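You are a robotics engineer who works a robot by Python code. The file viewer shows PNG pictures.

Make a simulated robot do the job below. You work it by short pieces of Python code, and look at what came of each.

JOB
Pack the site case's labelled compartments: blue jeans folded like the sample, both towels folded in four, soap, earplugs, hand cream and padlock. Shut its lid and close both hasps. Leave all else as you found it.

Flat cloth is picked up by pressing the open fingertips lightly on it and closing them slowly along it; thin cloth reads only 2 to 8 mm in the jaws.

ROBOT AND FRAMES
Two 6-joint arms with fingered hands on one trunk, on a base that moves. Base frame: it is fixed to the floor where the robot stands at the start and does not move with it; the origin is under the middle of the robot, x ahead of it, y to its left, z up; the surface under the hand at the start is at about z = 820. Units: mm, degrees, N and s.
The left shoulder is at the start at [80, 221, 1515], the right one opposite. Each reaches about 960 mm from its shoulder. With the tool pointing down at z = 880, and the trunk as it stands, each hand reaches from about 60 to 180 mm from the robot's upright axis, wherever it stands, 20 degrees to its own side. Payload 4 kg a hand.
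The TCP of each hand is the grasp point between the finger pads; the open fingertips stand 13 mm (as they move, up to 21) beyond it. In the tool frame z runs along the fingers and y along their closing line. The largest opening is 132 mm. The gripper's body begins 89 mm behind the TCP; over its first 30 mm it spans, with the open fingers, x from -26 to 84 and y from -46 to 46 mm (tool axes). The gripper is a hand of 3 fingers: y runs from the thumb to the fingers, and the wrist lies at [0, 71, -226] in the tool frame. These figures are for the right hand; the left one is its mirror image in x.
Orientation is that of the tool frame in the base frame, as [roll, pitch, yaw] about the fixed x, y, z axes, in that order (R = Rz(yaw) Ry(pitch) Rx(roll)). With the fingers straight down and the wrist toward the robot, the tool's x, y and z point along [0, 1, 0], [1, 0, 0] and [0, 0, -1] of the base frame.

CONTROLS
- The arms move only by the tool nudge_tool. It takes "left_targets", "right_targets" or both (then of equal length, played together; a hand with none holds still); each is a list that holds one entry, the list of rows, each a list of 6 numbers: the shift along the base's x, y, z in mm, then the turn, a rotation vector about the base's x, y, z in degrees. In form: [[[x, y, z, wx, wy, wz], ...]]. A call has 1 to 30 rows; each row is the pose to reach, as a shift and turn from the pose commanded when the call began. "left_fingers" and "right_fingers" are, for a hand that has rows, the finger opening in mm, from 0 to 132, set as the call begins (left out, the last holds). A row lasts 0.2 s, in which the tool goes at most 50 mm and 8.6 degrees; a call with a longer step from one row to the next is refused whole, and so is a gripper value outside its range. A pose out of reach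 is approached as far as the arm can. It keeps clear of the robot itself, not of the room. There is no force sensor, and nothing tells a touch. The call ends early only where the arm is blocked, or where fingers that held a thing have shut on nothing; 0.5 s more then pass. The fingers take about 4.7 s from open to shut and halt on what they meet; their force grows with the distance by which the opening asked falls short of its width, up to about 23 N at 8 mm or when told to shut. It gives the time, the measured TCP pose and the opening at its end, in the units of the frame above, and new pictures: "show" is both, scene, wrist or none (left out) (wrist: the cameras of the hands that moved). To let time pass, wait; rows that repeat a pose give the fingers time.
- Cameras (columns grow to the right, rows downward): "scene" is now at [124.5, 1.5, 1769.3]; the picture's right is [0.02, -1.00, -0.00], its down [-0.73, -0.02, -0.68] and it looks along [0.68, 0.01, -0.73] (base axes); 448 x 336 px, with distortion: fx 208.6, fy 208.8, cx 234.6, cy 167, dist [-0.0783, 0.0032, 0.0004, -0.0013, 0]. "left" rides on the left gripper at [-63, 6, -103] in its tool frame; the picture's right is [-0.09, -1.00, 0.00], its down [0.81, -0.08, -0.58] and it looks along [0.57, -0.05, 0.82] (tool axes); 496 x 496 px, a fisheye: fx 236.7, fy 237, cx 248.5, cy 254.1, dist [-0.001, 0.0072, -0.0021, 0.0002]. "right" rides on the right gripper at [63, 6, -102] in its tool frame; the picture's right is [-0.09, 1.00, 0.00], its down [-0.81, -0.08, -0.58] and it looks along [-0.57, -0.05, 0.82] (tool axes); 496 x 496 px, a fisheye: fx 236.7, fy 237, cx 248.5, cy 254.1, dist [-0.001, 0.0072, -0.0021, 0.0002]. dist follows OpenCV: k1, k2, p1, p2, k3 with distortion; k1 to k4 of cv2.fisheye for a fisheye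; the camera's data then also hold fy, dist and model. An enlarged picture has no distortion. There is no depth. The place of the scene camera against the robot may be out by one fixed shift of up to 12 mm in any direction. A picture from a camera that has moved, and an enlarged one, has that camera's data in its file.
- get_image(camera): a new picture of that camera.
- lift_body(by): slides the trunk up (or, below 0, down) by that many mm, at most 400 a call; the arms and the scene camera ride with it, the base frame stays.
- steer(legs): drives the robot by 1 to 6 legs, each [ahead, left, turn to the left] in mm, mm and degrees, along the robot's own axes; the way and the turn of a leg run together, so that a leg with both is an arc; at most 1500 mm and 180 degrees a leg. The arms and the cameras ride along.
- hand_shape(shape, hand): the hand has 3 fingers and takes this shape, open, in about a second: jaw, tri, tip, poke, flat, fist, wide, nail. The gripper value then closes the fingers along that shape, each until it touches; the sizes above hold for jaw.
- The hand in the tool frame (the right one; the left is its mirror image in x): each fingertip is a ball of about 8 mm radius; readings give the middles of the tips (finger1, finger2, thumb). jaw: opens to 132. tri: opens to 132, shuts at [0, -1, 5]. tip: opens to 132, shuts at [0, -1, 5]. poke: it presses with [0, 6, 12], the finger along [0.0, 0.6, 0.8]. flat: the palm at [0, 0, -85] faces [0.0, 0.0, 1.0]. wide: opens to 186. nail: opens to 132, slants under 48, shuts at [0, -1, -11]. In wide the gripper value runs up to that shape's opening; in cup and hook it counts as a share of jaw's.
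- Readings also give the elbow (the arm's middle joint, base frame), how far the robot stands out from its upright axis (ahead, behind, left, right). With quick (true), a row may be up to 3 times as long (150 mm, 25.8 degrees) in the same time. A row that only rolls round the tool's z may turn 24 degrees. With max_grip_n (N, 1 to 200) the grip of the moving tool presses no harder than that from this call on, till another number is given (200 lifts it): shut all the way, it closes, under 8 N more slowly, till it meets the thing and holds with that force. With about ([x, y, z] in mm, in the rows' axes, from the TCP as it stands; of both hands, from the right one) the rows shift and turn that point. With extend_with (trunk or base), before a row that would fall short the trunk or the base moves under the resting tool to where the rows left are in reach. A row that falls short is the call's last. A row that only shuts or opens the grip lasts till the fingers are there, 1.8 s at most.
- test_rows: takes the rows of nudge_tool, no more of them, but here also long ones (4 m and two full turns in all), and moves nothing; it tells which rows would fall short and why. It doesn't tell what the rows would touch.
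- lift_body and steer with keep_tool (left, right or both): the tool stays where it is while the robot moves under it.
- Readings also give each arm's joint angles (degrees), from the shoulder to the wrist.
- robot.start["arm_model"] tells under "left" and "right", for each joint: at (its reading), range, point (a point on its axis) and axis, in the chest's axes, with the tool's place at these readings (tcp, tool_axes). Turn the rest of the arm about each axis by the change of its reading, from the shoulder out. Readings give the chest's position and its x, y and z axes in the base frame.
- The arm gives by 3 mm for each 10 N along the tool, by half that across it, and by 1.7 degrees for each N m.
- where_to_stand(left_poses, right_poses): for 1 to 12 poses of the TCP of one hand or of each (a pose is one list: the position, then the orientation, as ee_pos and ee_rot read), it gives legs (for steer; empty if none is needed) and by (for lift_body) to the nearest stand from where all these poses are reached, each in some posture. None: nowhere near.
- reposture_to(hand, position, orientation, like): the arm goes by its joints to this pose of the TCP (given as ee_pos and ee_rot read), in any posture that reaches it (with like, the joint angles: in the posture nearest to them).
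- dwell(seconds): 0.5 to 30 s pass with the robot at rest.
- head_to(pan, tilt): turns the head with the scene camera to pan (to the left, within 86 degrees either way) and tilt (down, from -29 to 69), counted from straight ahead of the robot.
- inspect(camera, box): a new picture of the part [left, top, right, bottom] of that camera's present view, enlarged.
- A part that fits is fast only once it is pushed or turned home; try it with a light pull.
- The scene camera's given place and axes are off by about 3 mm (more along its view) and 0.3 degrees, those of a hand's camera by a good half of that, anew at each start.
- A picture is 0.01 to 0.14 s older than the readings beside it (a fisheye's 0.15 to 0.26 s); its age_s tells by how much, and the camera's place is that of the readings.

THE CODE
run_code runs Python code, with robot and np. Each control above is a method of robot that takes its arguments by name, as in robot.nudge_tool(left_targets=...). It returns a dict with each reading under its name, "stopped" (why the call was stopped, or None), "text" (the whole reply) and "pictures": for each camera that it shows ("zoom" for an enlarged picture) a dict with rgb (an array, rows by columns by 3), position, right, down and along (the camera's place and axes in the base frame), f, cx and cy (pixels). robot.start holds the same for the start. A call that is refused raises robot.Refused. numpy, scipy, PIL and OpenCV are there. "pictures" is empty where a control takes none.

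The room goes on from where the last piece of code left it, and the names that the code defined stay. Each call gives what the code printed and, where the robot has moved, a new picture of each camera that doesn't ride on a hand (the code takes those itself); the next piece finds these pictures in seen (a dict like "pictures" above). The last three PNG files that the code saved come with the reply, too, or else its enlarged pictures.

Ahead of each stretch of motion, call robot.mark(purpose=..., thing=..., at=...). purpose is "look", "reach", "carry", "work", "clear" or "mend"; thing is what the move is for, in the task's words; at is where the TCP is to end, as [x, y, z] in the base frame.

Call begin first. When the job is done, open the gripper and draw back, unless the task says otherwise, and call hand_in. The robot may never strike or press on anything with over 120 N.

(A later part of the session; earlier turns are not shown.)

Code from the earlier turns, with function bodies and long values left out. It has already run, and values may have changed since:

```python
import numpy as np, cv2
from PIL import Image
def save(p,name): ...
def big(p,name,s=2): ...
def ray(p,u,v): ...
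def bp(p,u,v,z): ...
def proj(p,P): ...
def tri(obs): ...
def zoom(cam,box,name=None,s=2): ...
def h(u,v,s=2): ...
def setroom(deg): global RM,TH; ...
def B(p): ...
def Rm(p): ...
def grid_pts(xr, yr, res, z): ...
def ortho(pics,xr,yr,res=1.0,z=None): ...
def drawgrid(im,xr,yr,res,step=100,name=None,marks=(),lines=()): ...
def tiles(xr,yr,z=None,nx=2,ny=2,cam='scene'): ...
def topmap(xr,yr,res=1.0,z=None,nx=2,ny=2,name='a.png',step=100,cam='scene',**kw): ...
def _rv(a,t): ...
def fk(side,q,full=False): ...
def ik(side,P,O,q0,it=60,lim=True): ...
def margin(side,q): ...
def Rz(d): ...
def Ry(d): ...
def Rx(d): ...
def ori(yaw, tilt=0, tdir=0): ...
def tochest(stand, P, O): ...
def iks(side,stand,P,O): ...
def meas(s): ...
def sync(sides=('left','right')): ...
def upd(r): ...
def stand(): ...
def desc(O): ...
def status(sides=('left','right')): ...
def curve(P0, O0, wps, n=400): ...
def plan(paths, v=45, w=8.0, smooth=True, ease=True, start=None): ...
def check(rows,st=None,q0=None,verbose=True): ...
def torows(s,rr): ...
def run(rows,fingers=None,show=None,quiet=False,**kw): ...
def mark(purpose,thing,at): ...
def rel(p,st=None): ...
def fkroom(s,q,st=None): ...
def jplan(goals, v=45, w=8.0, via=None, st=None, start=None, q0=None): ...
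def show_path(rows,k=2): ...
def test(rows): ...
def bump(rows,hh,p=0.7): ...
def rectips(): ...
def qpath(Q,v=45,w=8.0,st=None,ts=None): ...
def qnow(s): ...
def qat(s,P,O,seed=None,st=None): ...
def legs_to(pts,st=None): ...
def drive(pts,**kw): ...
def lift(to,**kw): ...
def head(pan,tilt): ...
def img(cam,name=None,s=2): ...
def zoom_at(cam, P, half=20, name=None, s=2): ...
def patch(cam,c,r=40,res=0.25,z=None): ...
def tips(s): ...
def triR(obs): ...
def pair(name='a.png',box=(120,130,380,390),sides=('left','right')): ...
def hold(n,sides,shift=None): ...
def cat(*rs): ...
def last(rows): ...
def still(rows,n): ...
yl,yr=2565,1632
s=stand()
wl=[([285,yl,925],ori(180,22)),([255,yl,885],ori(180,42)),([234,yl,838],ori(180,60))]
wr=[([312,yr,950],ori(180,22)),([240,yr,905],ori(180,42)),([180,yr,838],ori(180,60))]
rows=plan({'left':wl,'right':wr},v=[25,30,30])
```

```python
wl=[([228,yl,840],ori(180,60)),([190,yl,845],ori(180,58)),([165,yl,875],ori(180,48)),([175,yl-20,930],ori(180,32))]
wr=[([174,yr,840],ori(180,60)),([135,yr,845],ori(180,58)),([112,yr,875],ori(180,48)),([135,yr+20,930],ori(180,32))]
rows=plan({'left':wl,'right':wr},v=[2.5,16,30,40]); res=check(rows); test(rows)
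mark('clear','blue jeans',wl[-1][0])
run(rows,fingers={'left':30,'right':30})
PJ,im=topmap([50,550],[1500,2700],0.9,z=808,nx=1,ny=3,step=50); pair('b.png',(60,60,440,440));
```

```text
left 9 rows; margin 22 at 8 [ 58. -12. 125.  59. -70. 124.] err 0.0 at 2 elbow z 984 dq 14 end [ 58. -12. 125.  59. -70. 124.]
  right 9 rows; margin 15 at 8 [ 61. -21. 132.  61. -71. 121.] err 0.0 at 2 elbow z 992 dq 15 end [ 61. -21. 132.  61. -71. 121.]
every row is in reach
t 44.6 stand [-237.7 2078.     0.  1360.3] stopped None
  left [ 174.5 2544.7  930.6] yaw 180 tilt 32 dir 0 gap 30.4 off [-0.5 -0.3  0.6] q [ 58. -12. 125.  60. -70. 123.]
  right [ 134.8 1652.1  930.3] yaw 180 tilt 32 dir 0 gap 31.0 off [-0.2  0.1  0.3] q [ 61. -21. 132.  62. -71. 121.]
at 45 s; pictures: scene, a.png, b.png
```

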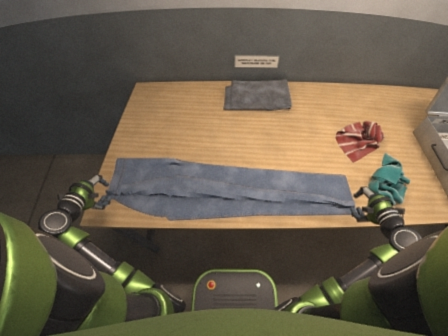

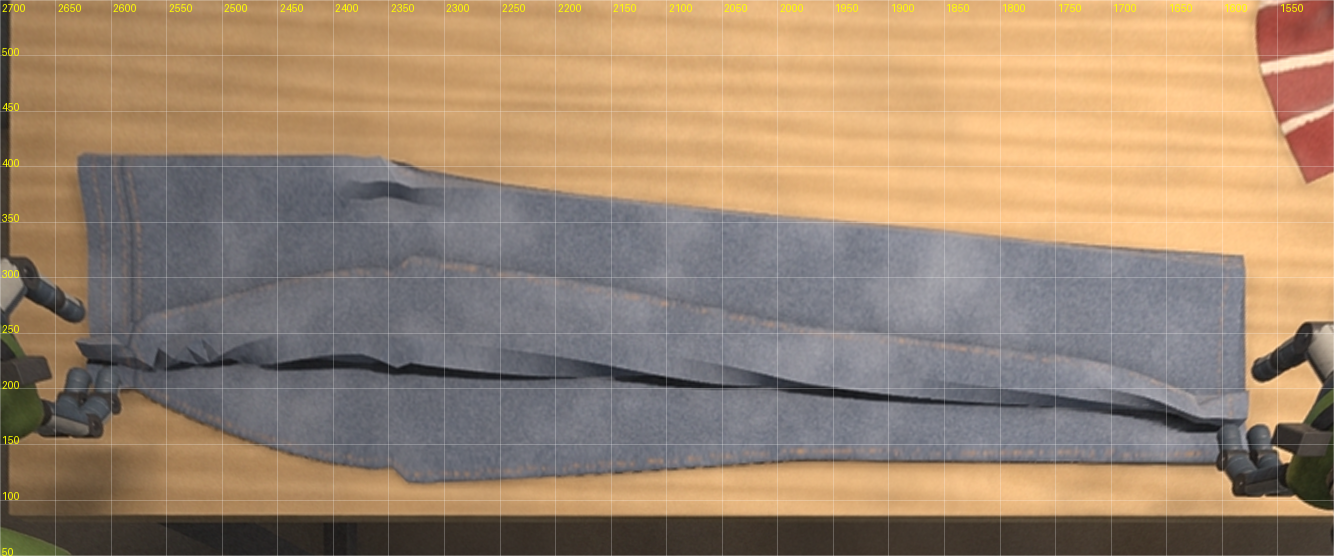

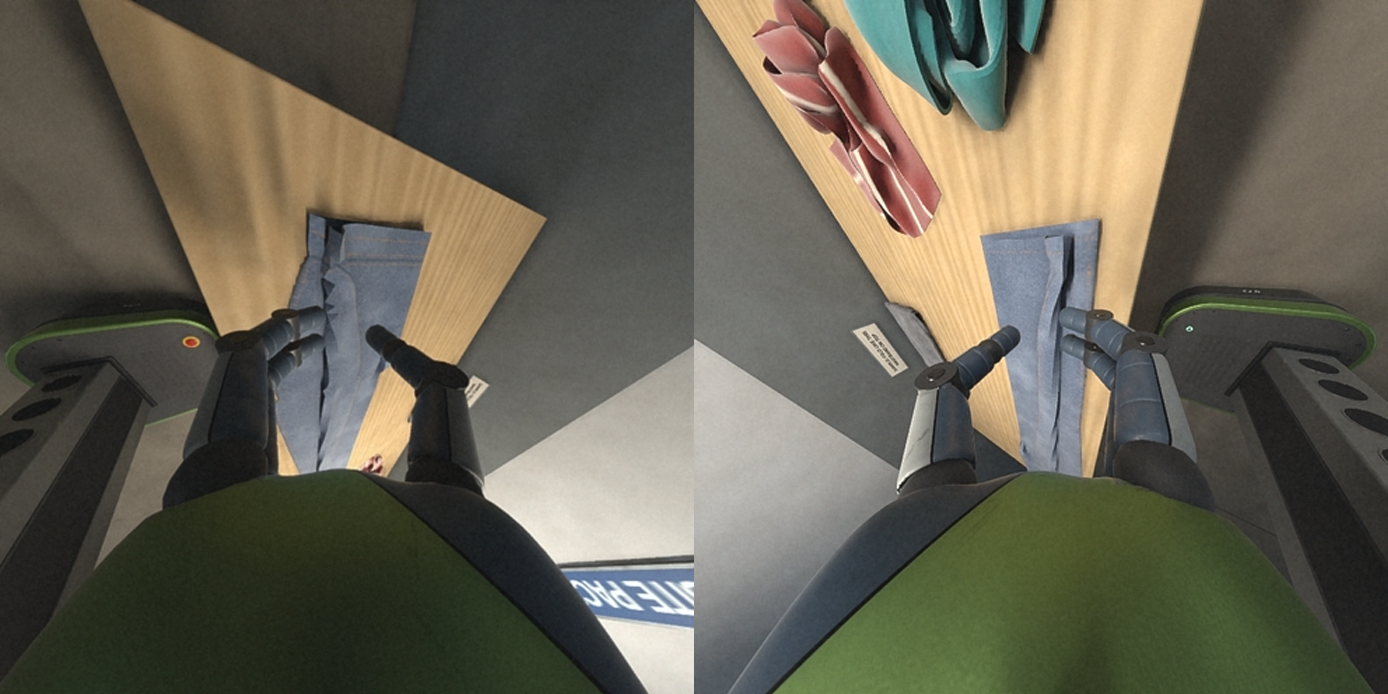

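```python
zoom_at('left',[240,2560,812],42,'a.png'); zoom_at('right',[190,1640,812],42,'b.png'); zoom_at('scene',[250,2450,812],38,'c.png');
```

```text
at 45 s; pictures: a.png, b.png, c.png
```

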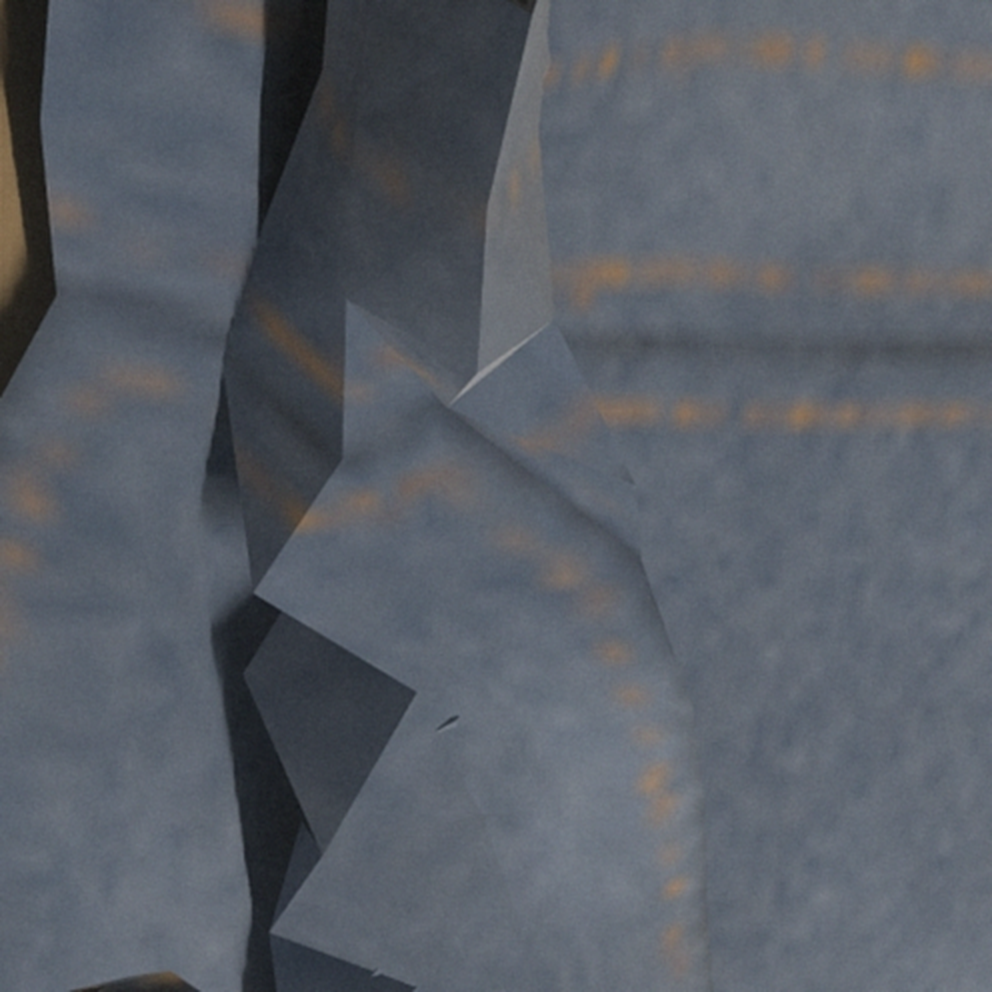

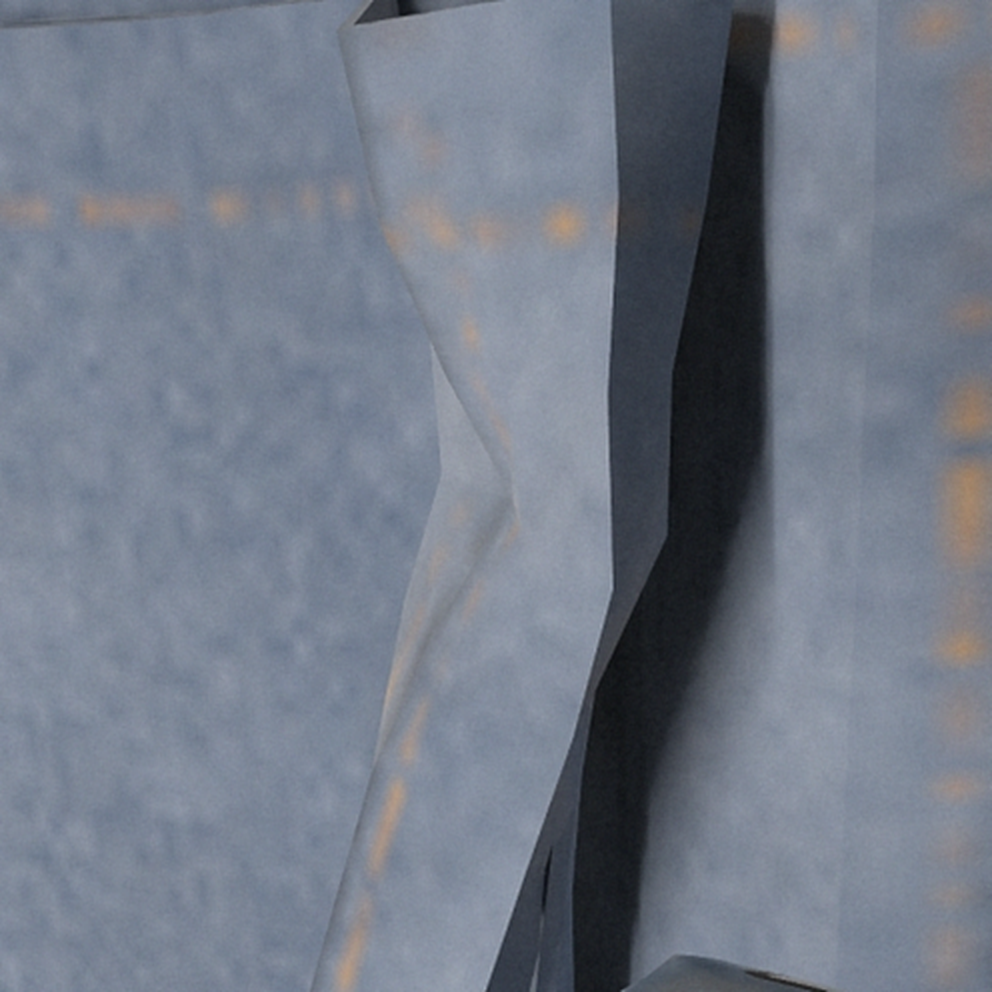

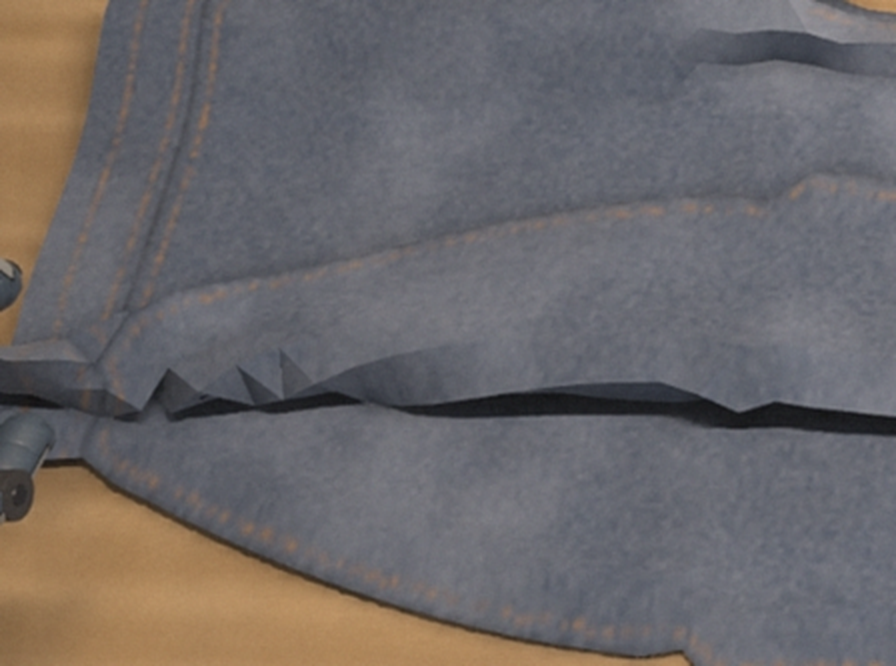

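```python
La=img('left'); Ra=img('right')
Og=ori(180,4,180)
pL=np.array([295,2310,842.]); pR=np.array([230,1900,842.])
rows=plan({'left':[([270,2380,900],ori(178,8)),(pL,ori(172,4,172))],'right':[([210,1830,900],ori(-178,8)),(pR,ori(-172,4,-172))]},v=[45,30]); check(rows); test(rows)
mark('mend','blue jeans',pL)
run(rows,fingers={'left':36,'right':28})
Lb=img('left'); Rb=img('right'); pair('a.png',(100,100,400,400))
def local(s,pic=None,r=70,z=808,res=0.3,c=None):
    c=meas(s)[0] if c is None else c; xr=[c[0]-r,c[0]+r]; yr=[c[1]-r,c[1]+r]
    p=pic or zoom_at(s,[c[0],c[1],z],140)
    return np.array(drawgrid(ortho([p],xr,yr,res,z),xr,yr,res,20,marks=tips(s)))
Image.fromarray(np.hstack([local('left',z=811),local('right',z=811)])).save('b.png')
```

```text
left 9 rows; margin 2 at 8 [  3.   4. 106.   6. -75. 170.] err 0.0 at 3 elbow z 984 dq 11 end [  3.   4. 106.   6. -75. 170.]
  right 9 rows; margin 0 at 5 [  3. -12. 129.   4. -72. 172.] err 23.2 at 8 elbow z 984 dq 13 end [ -6.  -5. 116.   1. -75. 172.]
right hand would fall short: row 6, 7, 8, 9 (row 6: joint 6 at its end (1 is at the shoulder); short by 11.0 mm and 1.0 degrees; no clear posture reaches the last pose from here; it does with the base 71.0 mm ahead and 71.0 to the left; it does with the tool turned by [-13.0, 7.0, 1.0] degrees about the base axes; with extend_with the robot looks for a place from which the rows are in reach)
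!! None | []
t 46.3 stand [-237.7 2078.     0.  1360.3] stopped None
  left [ 276.6 2362.5  892.6] yaw 177 tilt 5 dir -0 gap 35.9 off [0. 0. 0.] q [ 12.  -1. 119.  11. -74. 166.]
  right [ 212.7 1837.6  895.8] yaw -177 tilt 7 dir 2 gap 27.7 off [0. 0. 0.] q [  4. -13. 130.   6. -71. 173.]
at 46 s; pictures: scene, a.png, b.png
```

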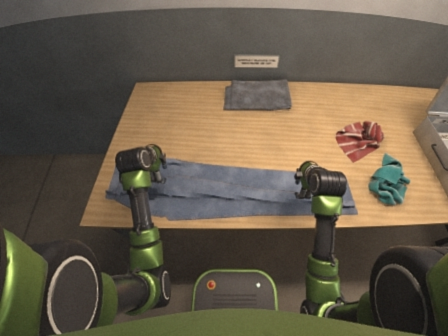

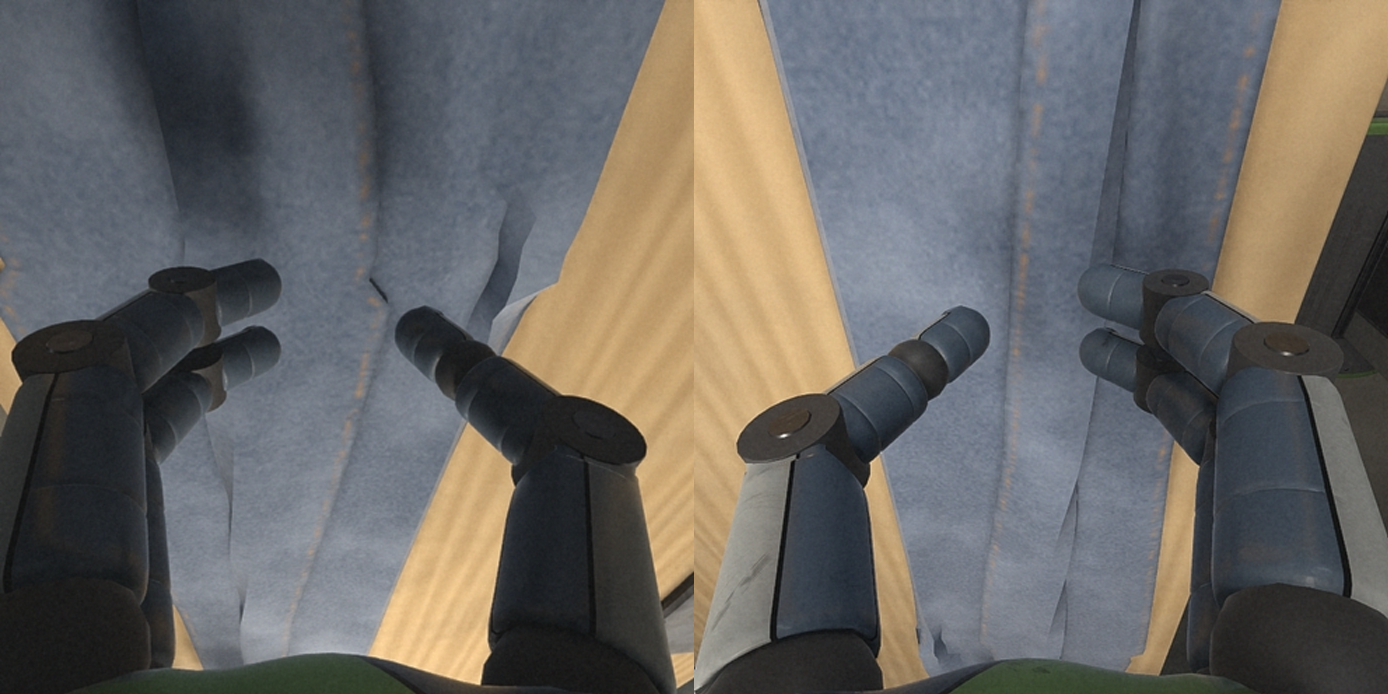

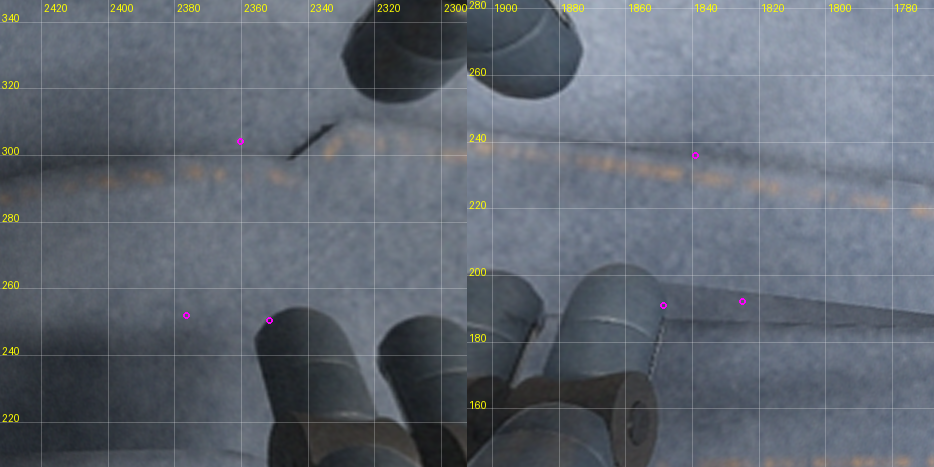

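```python
def ok_rows(rows,verbose=True):
    res=check(rows,verbose=verbose)
    n=len(next(iter(rows.values()))); idx=np.unique(np.linspace(0,n-1,min(n,30)).round().astype(int))
    t=robot.test_rows(**{s+'_targets':[torows(s,[rr[i] for i in idx])] for s,rr in rows.items()})['text']
    good=t.startswith('every row is in reach') and all(v['err']<1 and v['dq']<40 for v in res.values())
    if not good: print('NOT RUN:',t.split('fingertips at')[0])
    return good
class NotRun(Exception): pass
def go(rows,**kw):
    if not ok_rows(rows): raise NotRun()
    return run(rows,**kw)
def sweep_z(pa,pb,c,r=14,zs=np.arange(795,835,0.5),res=0.3):
    xr=[c[0]-r,c[0]+r]; yr=[c[1]-r,c[1]+r]; sc=[]
    def hp(p,z):
        g=ortho([p],xr,yr,res,z).astype(np.float32).mean(2); g=cv2.GaussianBlur(g,(0,0),1.5)-cv2.GaussianBlur(g,(0,0),10); return g/(np.linalg.norm(g)+1e-6)
    for z in zs: sc.append(float((hp(pa,z)*hp(pb,z)).sum()))
    i=int(np.argmax(sc)); return zs[i],round(sc[i],2)
ZL1=zoom_at('left',[300,2380,810],90); ZR1=zoom_at('right',[235,1815,810],90)
OL=ori(160,4,160); OR_=ori(-160,4,-160)
pL=np.array([293,2330,842.]); pR=np.array([226,1850,842.])
go(plan({'left':[(pL,OL)],'right':[(pR,OR_)]},v=25))
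ZL2=zoom_at('left',[300,2380,810],110); ZR2=zoom_at('right',[235,1815,810],110)
print([sweep_z(ZL1,ZL2,c) for c in [(325,2400),(275,2400),(330,2380),(280,2375)]],[sweep_z(ZR1,ZR2,c) for c in [(255,1800),(212,1800),(260,1815),(160,1800)]])
Image.fromarray(np.hstack([local('left',z=811),local('right',z=811)])).save('b.png')
```

```text
left 3 rows; margin 10 at 0 [ 10.   1. 114.  12. -75. 162.] err 0.0 at 2 elbow z 986 dq 5 end [  7.   5. 105.  16. -78. 154.]
  right 3 rows; margin 5 at 0 [  5. -10. 126.  10. -73. 167.] err 0.0 at 0 elbow z 984 dq 6 end [  4.  -6. 116.  14. -78. 157.]
t 47.7 stand [-237.7 2078.     0.  1360.3] stopped None
  left [ 292.7 2329.8  842.5] yaw 160 tilt 4 dir 163 gap 35.9 off [-0.3 -0.2  0.5] q [  8.   5. 106.  16. -78. 154.]
  right [ 226.1 1850.5  842. ] yaw -160 tilt 4 dir -161 gap 27.7 off [0.1 0.5 0. ] q [  4.  -6. 117.  14. -78. 157.]
[(np.float64(795.0), 0.27), (np.float64(817.5), 0.21), (np.float64(810.0), 0.22), (np.float64(818.0), 0.25)] [(np.float64(807.5), 0.67), (np.float64(824.0), 0.81), (np.float64(808.0), 0.74), (np.float64(824.5), 0.16)]
at 48 s; pictures: scene, b.png
```

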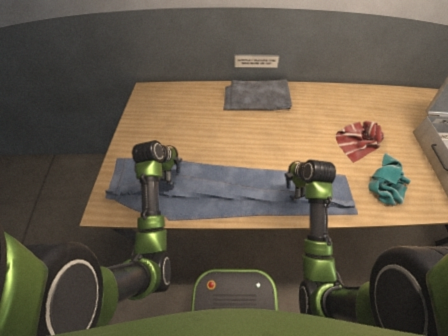

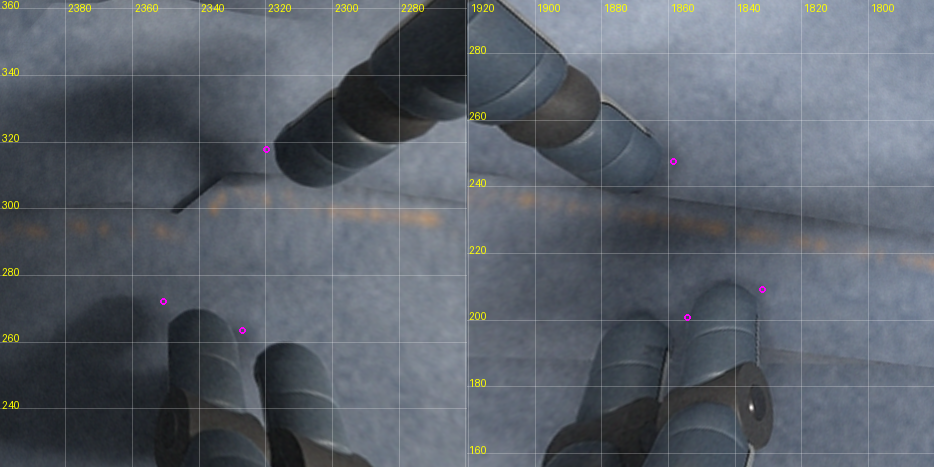

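```python
pL=np.array([295,2330,822.]); pR=np.array([226,1850,821.5])
mark('mend','blue jeans',pL)
go(plan({'left':[(pL,OL)],'right':[(pR,OR_)]},v=11))
go(still(hold(6,('left','right'),{'left':OL[:,1]*[1,1,0]*15,'right':OR_[:,1]*[1,1,0]*12}),1),fingers={'left':0,'right':0}); pair();
```

```text
left 2 rows; margin 18 at 0 [  7.   5. 104.  16. -76. 154.] err 0.0 at 0 elbow z 990 dq 2 end [  7.   4. 102.  16. -74. 153.]
  right 2 rows; margin 16 at 0 [  4.  -6. 115.  15. -76. 156.] err 0.0 at 0 elbow z 984 dq 2 end [  4.  -6. 114.  15. -75. 156.]
t 48.7 stand [-237.7 2078.     0.  1360.4] stopped None
  left [ 295.4 2330.   822.4] yaw 160 tilt 4 dir 165 gap 36.1 off [0.4 0.  0.4] q [  8.   4. 102.  17. -75. 153.]
  right [ 226.2 1850.3  821.6] yaw -160 tilt 4 dir -161 gap 27.9 off [0.2 0.3 0.1] q [  4.  -6. 114.  15. -75. 156.]
  left 7 rows; margin 19 at 0 [  7.   4. 102.  16. -74. 153.] err 0.0 at 0 elbow z 988 dq 0 end [  8.   2. 104.  17. -75. 152.]
  right 7 rows; margin 16 at 0 [  5.  -7. 114.  15. -75. 156.] err 0.0 at 0 elbow z 984 dq 1 end [  5.  -8. 115.  15. -75. 155.]
t 50.8 stand [-237.7 2078.     0.  1360.3] stopped None
  left [ 281.4 2334.9  822.3] yaw 160 tilt 4 dir 166 gap 0.2 off [ 0.5 -0.2  0.3] q [  9.   2. 105.  17. -75. 152.]
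  right [ 215.7 1846.4  821.4] yaw -160 tilt 4 dir -163 gap 0.0 off [ 0.9  0.5 -0.1] q [  5.  -8. 116.  15. -75. 155.]
at 51 s; pictures: scene, a.png
```

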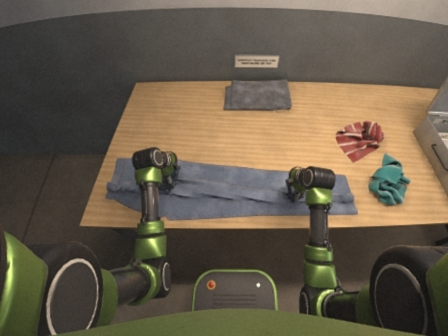

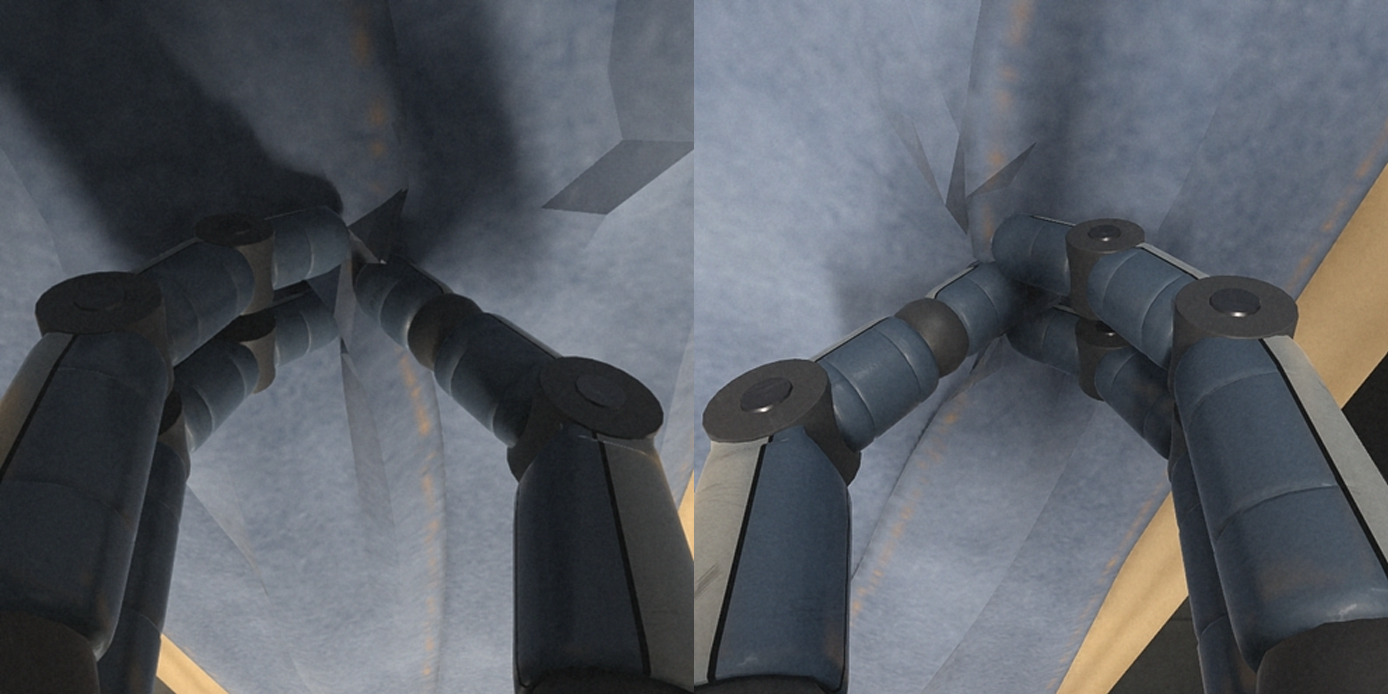

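```python
mark('mend','blue jeans',[255,2335,848])
go(plan({'left':[([255,2335,848],ori(160,3,0))],'right':[([200,1846,842],ori(-160,3,0))]},v=12)); pair('a.png',(100,100,400,400))
PJ,im=topmap([50,550],[1500,2700],0.9,z=808,nx=1,ny=3,step=50,name='b.png')
```

```text
left 4 rows; margin 20 at 0 [  8.   1. 107.  17. -75. 152.] err 0.0 at 3 elbow z 984 dq 3 end [ 10.  -5. 115.  20. -73. 150.]
  right 4 rows; margin 18 at 0 [  6.  -9. 117.  16. -74. 154.] err 0.0 at 3 elbow z 985 dq 2 end [  7. -14. 123.  19. -70. 152.]
t 52.6 stand [-237.7 2078.     0.  1360.3] stopped None
  left [ 255.7 2335.   848.1] yaw 160 tilt 3 dir -2 gap 0.0 off [ 0.7 -0.   0.1] q [ 11.  -5. 116.  21. -73. 150.]
  right [ 200.9 1846.4  841.8] yaw -160 tilt 3 dir -0 gap 0.0 off [ 0.9  0.4 -0.2] q [  7. -14. 123.  18. -70. 153.]
at 53 s; pictures: scene, a.png, b.png
```

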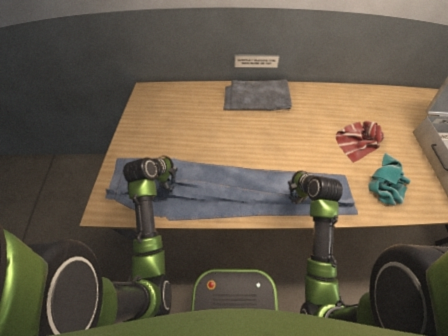

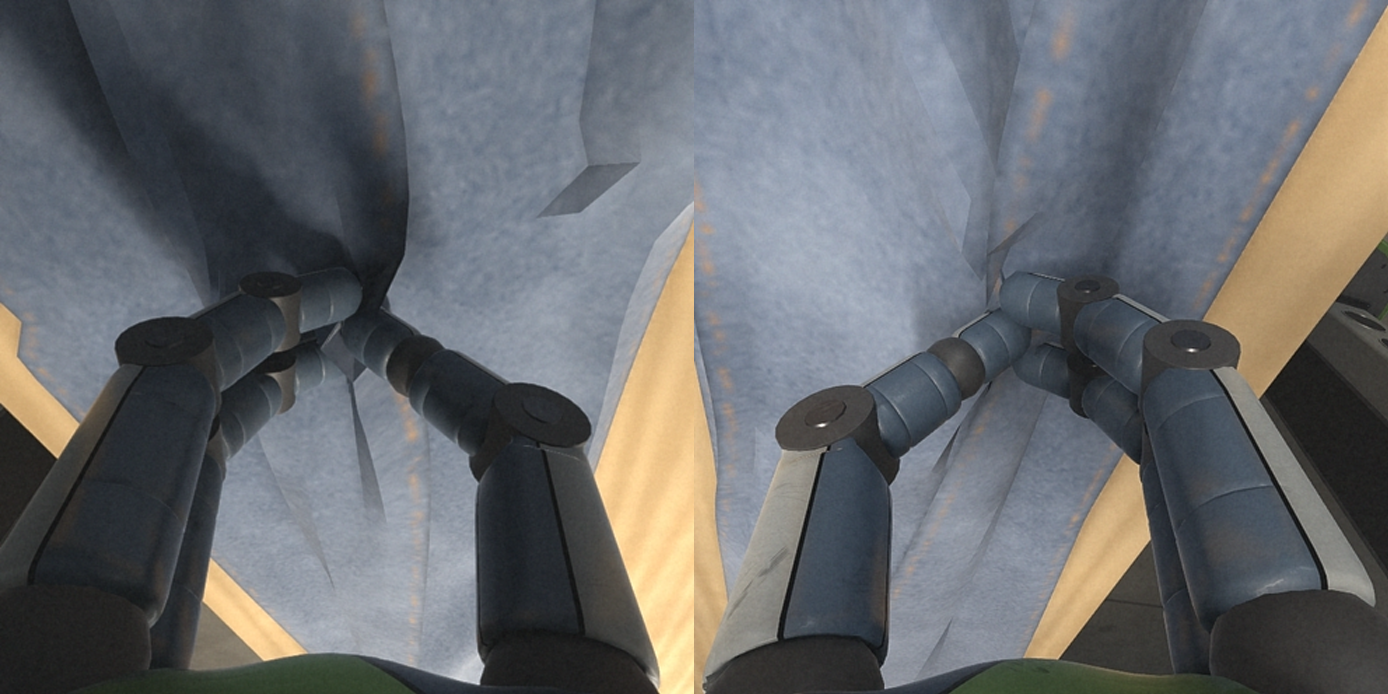

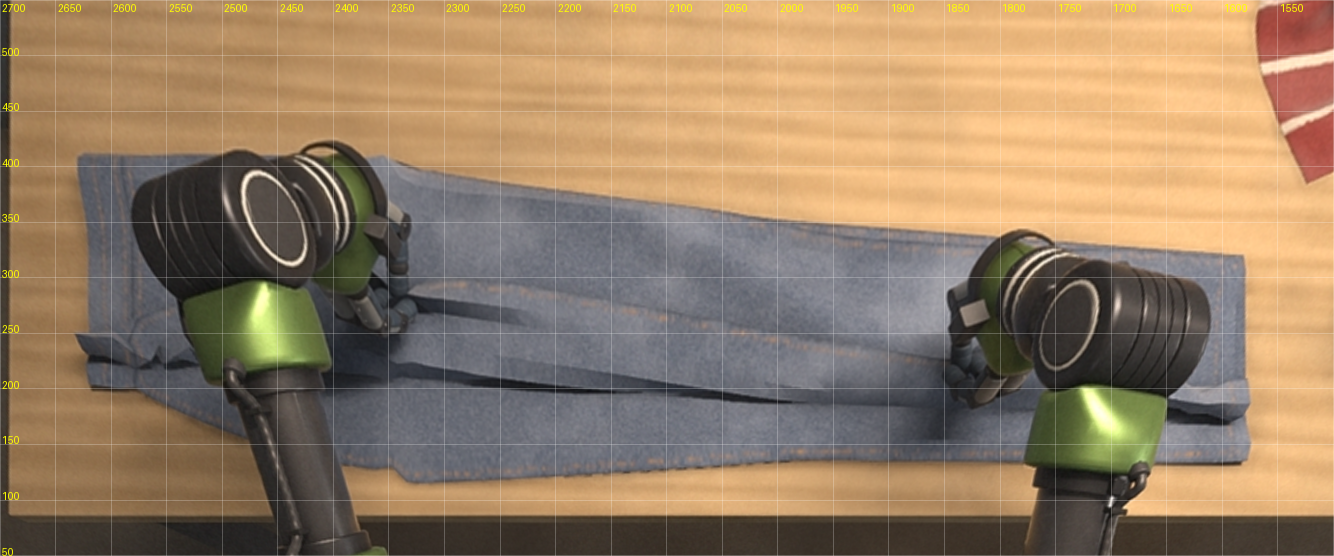

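```python
OR2=ori(-160,10,-160)
mark('mend','blue jeans',[134,2335,830])
r1=plan({'left':[([240,2335,858],ori(160,6,0))],'right':[([232,1850,827.5],OR2)]},v=7)
go(r1,fingers={'right':24})
r2=plan({'left':[([208,2335,868],ori(160,14,0)),([165,2335,856],ori(160,24,0)),([134,2335,830],ori(160,32,0))],
         'right':[([195,1850,827.5],OR2),([155,1850,827],OR2),([112,1850,826],OR2)]},v=14)
go(r2); pair('a.png',(100,100,400,400))
PJ,im=topmap([50,550],[1500,2700],0.9,z=808,nx=1,ny=3,step=50,name='b.png')
```

```text
left 6 rows; margin 22 at 0 [ 10.  -5. 116.  20. -73. 150.] err 0.0 at 0 elbow z 984 dq 1 end [ 11.  -8. 120.  21. -71. 149.]
  right 6 rows; margin 14 at 5 [  3.  -2. 111.  11. -81. 158.] err 0.0 at 0 elbow z 984 dq 2 end [  3.  -2. 111.  11. -81. 158.]
t 54.9 stand [-237.7 2078.     0.  1360.3] stopped None
  left [ 241.3 2334.9  857.9] yaw 160 tilt 6 dir -1 gap 0.0 off [ 1.3 -0.1 -0.1] q [ 12.  -8. 120.  22. -71. 148.]
  right [ 232.8 1849.8  827.2] yaw -160 tilt 10 dir -159 gap 23.5 off [ 0.8 -0.2 -0.3] q [  2.  -2. 111.  11. -81. 158.]
  left 9 rows; margin 17 at 4 [ 17. -28. 130.  36. -52. 131.] err 0.0 at 7 elbow z 986 dq 10 end [ 27. -39. 125.  65. -43.  95.]
  right 9 rows; margin 14 at 0 [  3.  -4. 113.  11. -82. 158.] err 0.0 at 8 elbow z 984 dq 2 end [  4. -20. 127.  12. -80. 157.]
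NOT RUN: left hand would fall short: row 5, 6, 7, 8, 9 (row 5: the arm would meet the robot's body; short by 14.0 mm and 3.0 degrees; no clear posture reaches the last pose from here; it does with the base 100.0 mm ahead and 0.0 to the left; it does with the tool turned by [13.0, -1.0, 7.0] degrees about the base axes; with extend_with the robot looks for a place from which the rows are in reach)
left 
Traceback (most recent call last):
  File "code34", line 8, in <module>
    go(r2); pair('a.png',(100,100,400,400))
    ~~^^^^
  File "code31", line 11, in go
    if not ok_rows(rows): raise NotRun()
                          ^^^^^^^^^^^^^^
NotRun
at 55 s; pictures: scene
```

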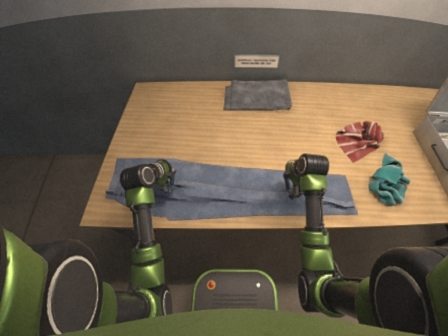

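```python
r2=plan({'left':[([208,2335,868],ori(160,4,0)),([165,2335,856],ori(160,3,0)),([134,2335,830],ori(160,3,0))],
         'right':[([195,1850,827.5],OR2),([155,1850,827],OR2),([112,1850,826],OR2)]},v=14)
go(r2); pair('a.png',(100,100,400,400))
PJ,im=topmap([50,550],[1500,2700],0.9,z=808,nx=1,ny=3,step=50,name='b.png')
```

```text
left 9 rows; margin 18 at 6 [ 14. -20. 129.  23. -73. 146.] err 0.0 at 8 elbow z 984 dq 2 end [ 16. -24. 128.  24. -69. 143.]
  right 9 rows; margin 14 at 0 [  3.  -4. 113.  11. -82. 158.] err 0.0 at 8 elbow z 984 dq 2 end [  4. -20. 127.  12. -80. 157.]
t 57.4 stand [-237.7 2078.     0.  1360.3] stopped None
  left [ 134.8 2335.1  829.8] yaw 160 tilt 3 dir -2 gap 0.0 off [ 0.8  0.1 -0.2] q [ 16. -24. 128.  25. -69. 142.]
  right [ 112.7 1850.3  825.8] yaw -160 tilt 10 dir -159 gap 24.6 off [ 0.7  0.3 -0.2] q [  4. -20. 128.  12. -79. 157.]
at 58 s; pictures: scene, a.png, b.png
```

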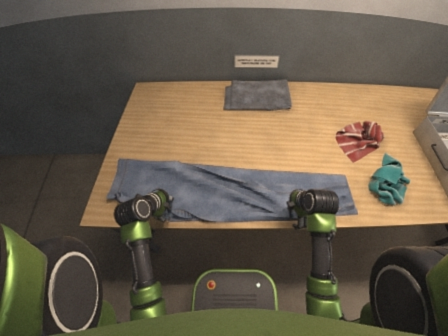

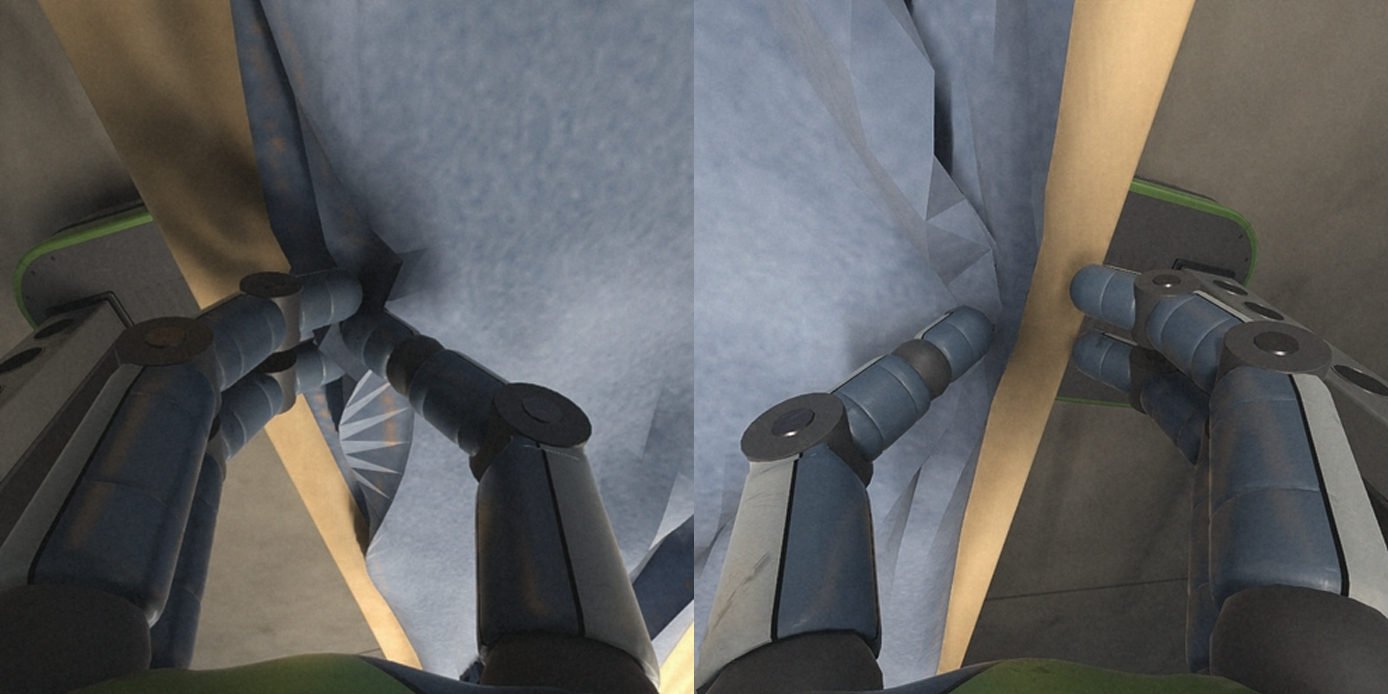

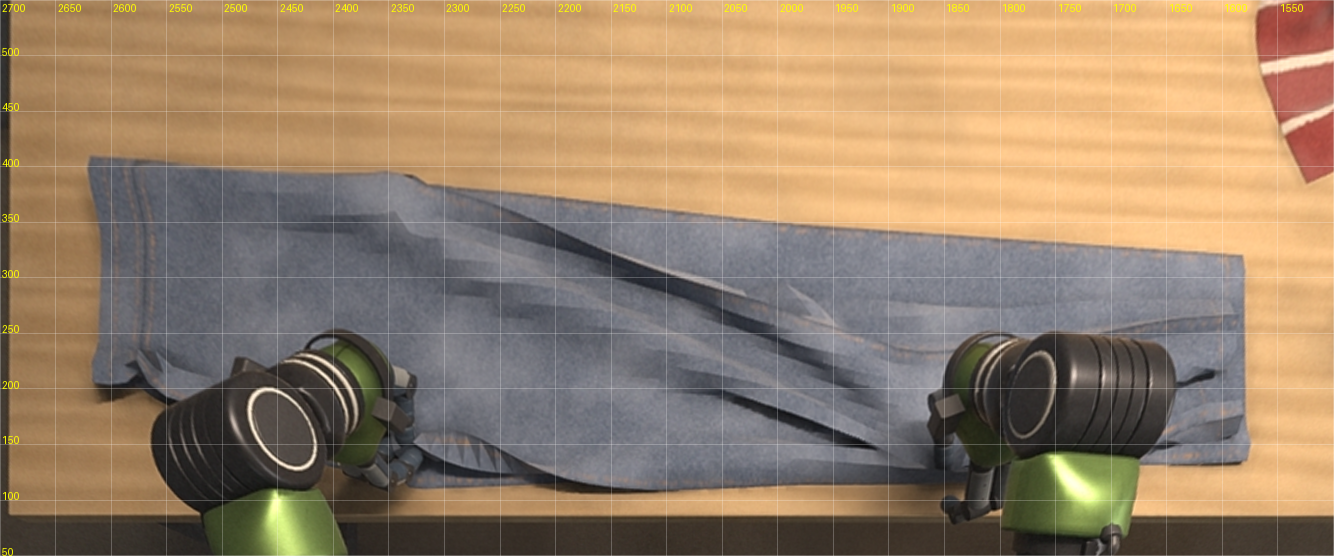

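```python
mark('clear','blue jeans',[140,2420,930])
r3=plan({'left':[([128,2335,830],ori(160,3,0)),([112,2335,842],ori(160,3,0)),([150,2480,930],ori(165,3,0))],
         'right':[([112,1850,836],OR2),([112,1845,850],OR2),([170,1640,930],ori(-165,0))]},v=[3,12,45])
go(r3,fingers={'left':24})
PJ,im=topmap([50,550],[1500,2700],0.9,z=808,nx=1,ny=3,step=50,name='b.png'); pair('a.png',(100,100,400,400));
```

```text
left 15 rows; margin 12 at 11 [ 30. -20. 135.  29. -83. 138.] err 0.0 at 0 elbow z 984 dq 6 end [ 41.  -5. 131.  34. -96. 137.]
  right 15 rows; margin 14 at 10 [ 19. -16. 133.  20. -88. 148.] err 0.0 at 0 elbow z 984 dq 6 end [ 42.   2. 123.  33. -99. 136.]
NOT RUN: left hand would fall short: row 5, 6, 7, 8, 9, 10, 11, 12, 13, 14, 15 (row 5: the arm would meet the robot's body; short by 5.0 mm and 0.0 degrees; another posture of the arm reaches the last pose; with extend_with the robot looks for a place from which the rows are in reach)
left 
Traceback (most recent call last):
  File "code36", line 5, in <module>
    go(r3,fingers={'left':24})
    ~~^^^^^^^^^^^^^^^^^^^^^^^^
  File "code31", line 11, in go
    if not ok_rows(rows): raise NotRun()
                          ^^^^^^^^^^^^^^
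NotRun
at 58 s; pictures: scene
```

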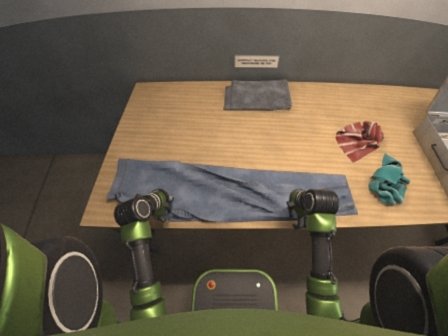

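```python
r3=plan({'left':[([132,2337,830],ori(160,2,0)),([130,2350,850],ori(160,0,0)),([170,2500,930],ori(165,3,0))],
         'right':[([112,1850,836],OR2),([114,1840,855],OR2),([170,1640,930],ori(-165,0))]},v=[2.5,18,45])
go(r3,fingers={'left':24})
PJ,im=topmap([50,550],[1500,2700],0.9,z=808,nx=1,ny=3,step=50,name='b.png'); pair('a.png',(100,100,400,400));
```

```text
left 15 rows; margin 14 at 10 [ 28. -16. 133.  28. -85. 140.] err 0.0 at 14 elbow z 984 dq 5 end [ 41.  -1. 126.  34. -96. 136.]
  right 15 rows; margin 13 at 10 [ 20. -15. 134.  20. -90. 148.] err 0.0 at 0 elbow z 984 dq 6 end [ 42.   2. 123.  33. -99. 136.]
t 62.0 stand [-237.7 2078.     0.  1360.3] stopped None
  left [ 170.4 2499.5  929.6] yaw 165 tilt 3 dir -3 gap 24.4 off [ 0.4 -0.5 -0.4] q [ 42.  -1. 126.  35. -96. 136.]
  right [ 170.1 1639.6  929.9] yaw -165 tilt 0 dir -120 gap 23.8 off [ 0.1 -0.4 -0.1] q [  42.    2.  124.   33. -100.  136.]
at 62 s; pictures: scene, b.png, a.png
```

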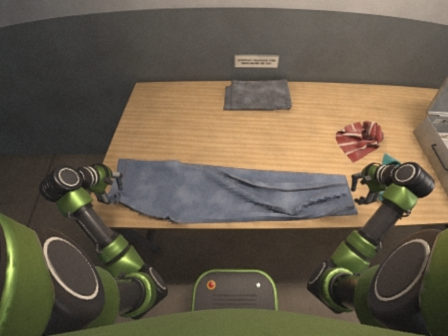

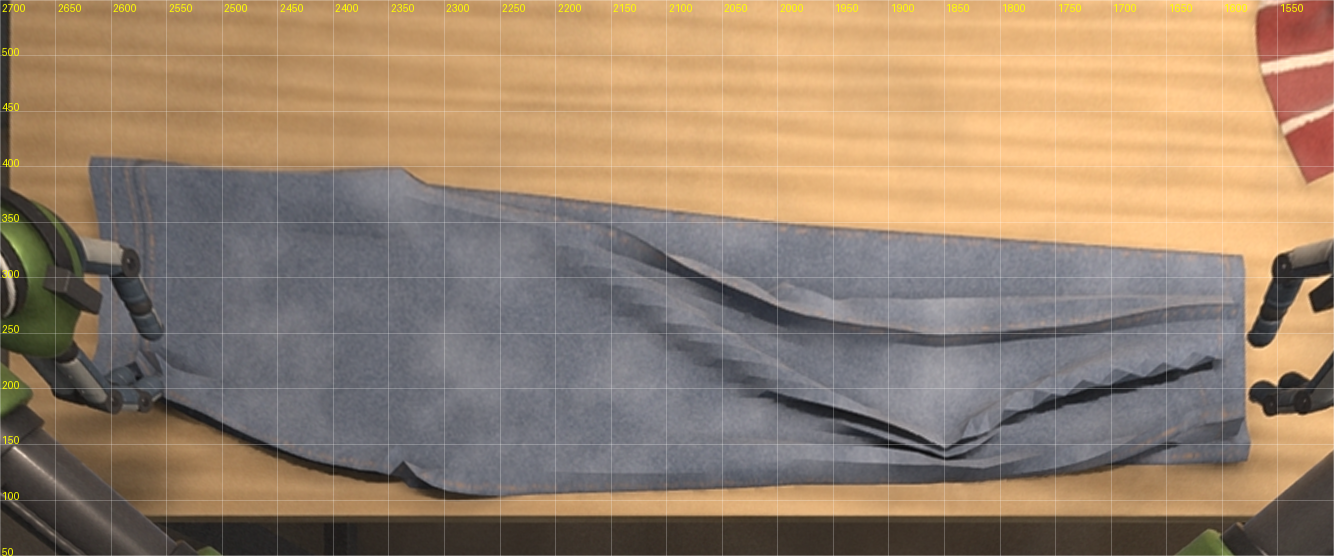

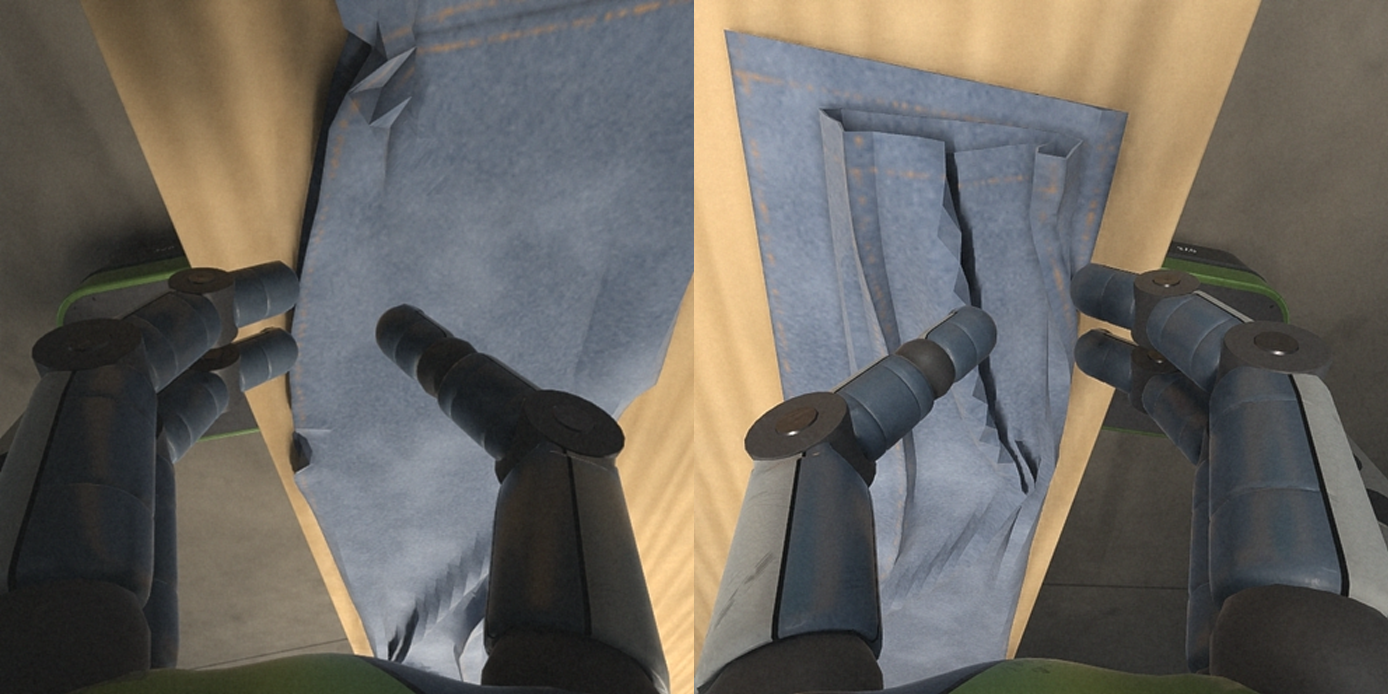

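```python
Ra=zoom_at('right',[240,1700,812],120)
mark('mend','blue jeans',[250,1800,850])
OR_=ori(-168,0)
go(plan({'right':[([225,1740,890],OR_),([250,1800,852],OR_)]},v=[45,30]),fingers={'right':30})
Rb=zoom_at('right',[250,1790,812],140); big(Rb,'a.png')
print([(c,sweep_z(Ra,Rb,c,r=9)) for c in [(300,1740),(270,1740),(255,1740),(230,1740),(185,1740),(160,1740),(300,1770),(268,1770),(252,1770),(225,1770)]])
Image.fromarray(local('right',pic=Rb,z=815,r=100)).save('b.png')
```

```text
right 6 rows; margin 15 at 5 [ 12.  -3. 115.  16. -75. 157.] err 0.0 at 0 elbow z 984 dq 7 end [ 12.  -3. 115.  16. -75. 157.]
t 63.8 stand [-237.7 2078.     0.  1360.3] stopped None
  right [ 250.4 1800.1  851.8] yaw -168 tilt 0 dir -111 gap 29.5 off [ 0.4  0.1 -0.2] q [ 11.  -3. 116.  15. -75. 157.]
[((300, 1740), (np.float64(802.5), 0.66)), ((270, 1740), (np.float64(820.0), 0.17)), ((255, 1740), (np.float64(823.0), 0.18)), ((230, 1740), (np.float64(810.0), 0.26)), ((185, 1740), (np.float64(829.5), 0.52)), ((160, 1740), (np.float64(807.5), 0.74)), ((300, 1770), (np.float64(803.0), 0.73)), ((268, 1770), (np.float64(806.5), 0.18)), ((252, 1770), (np.float64(819.0), 0.37)), ((225, 1770), (np.float64(819.5), -0.07))]
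at 64 s; pictures: scene, a.png, b.png
```

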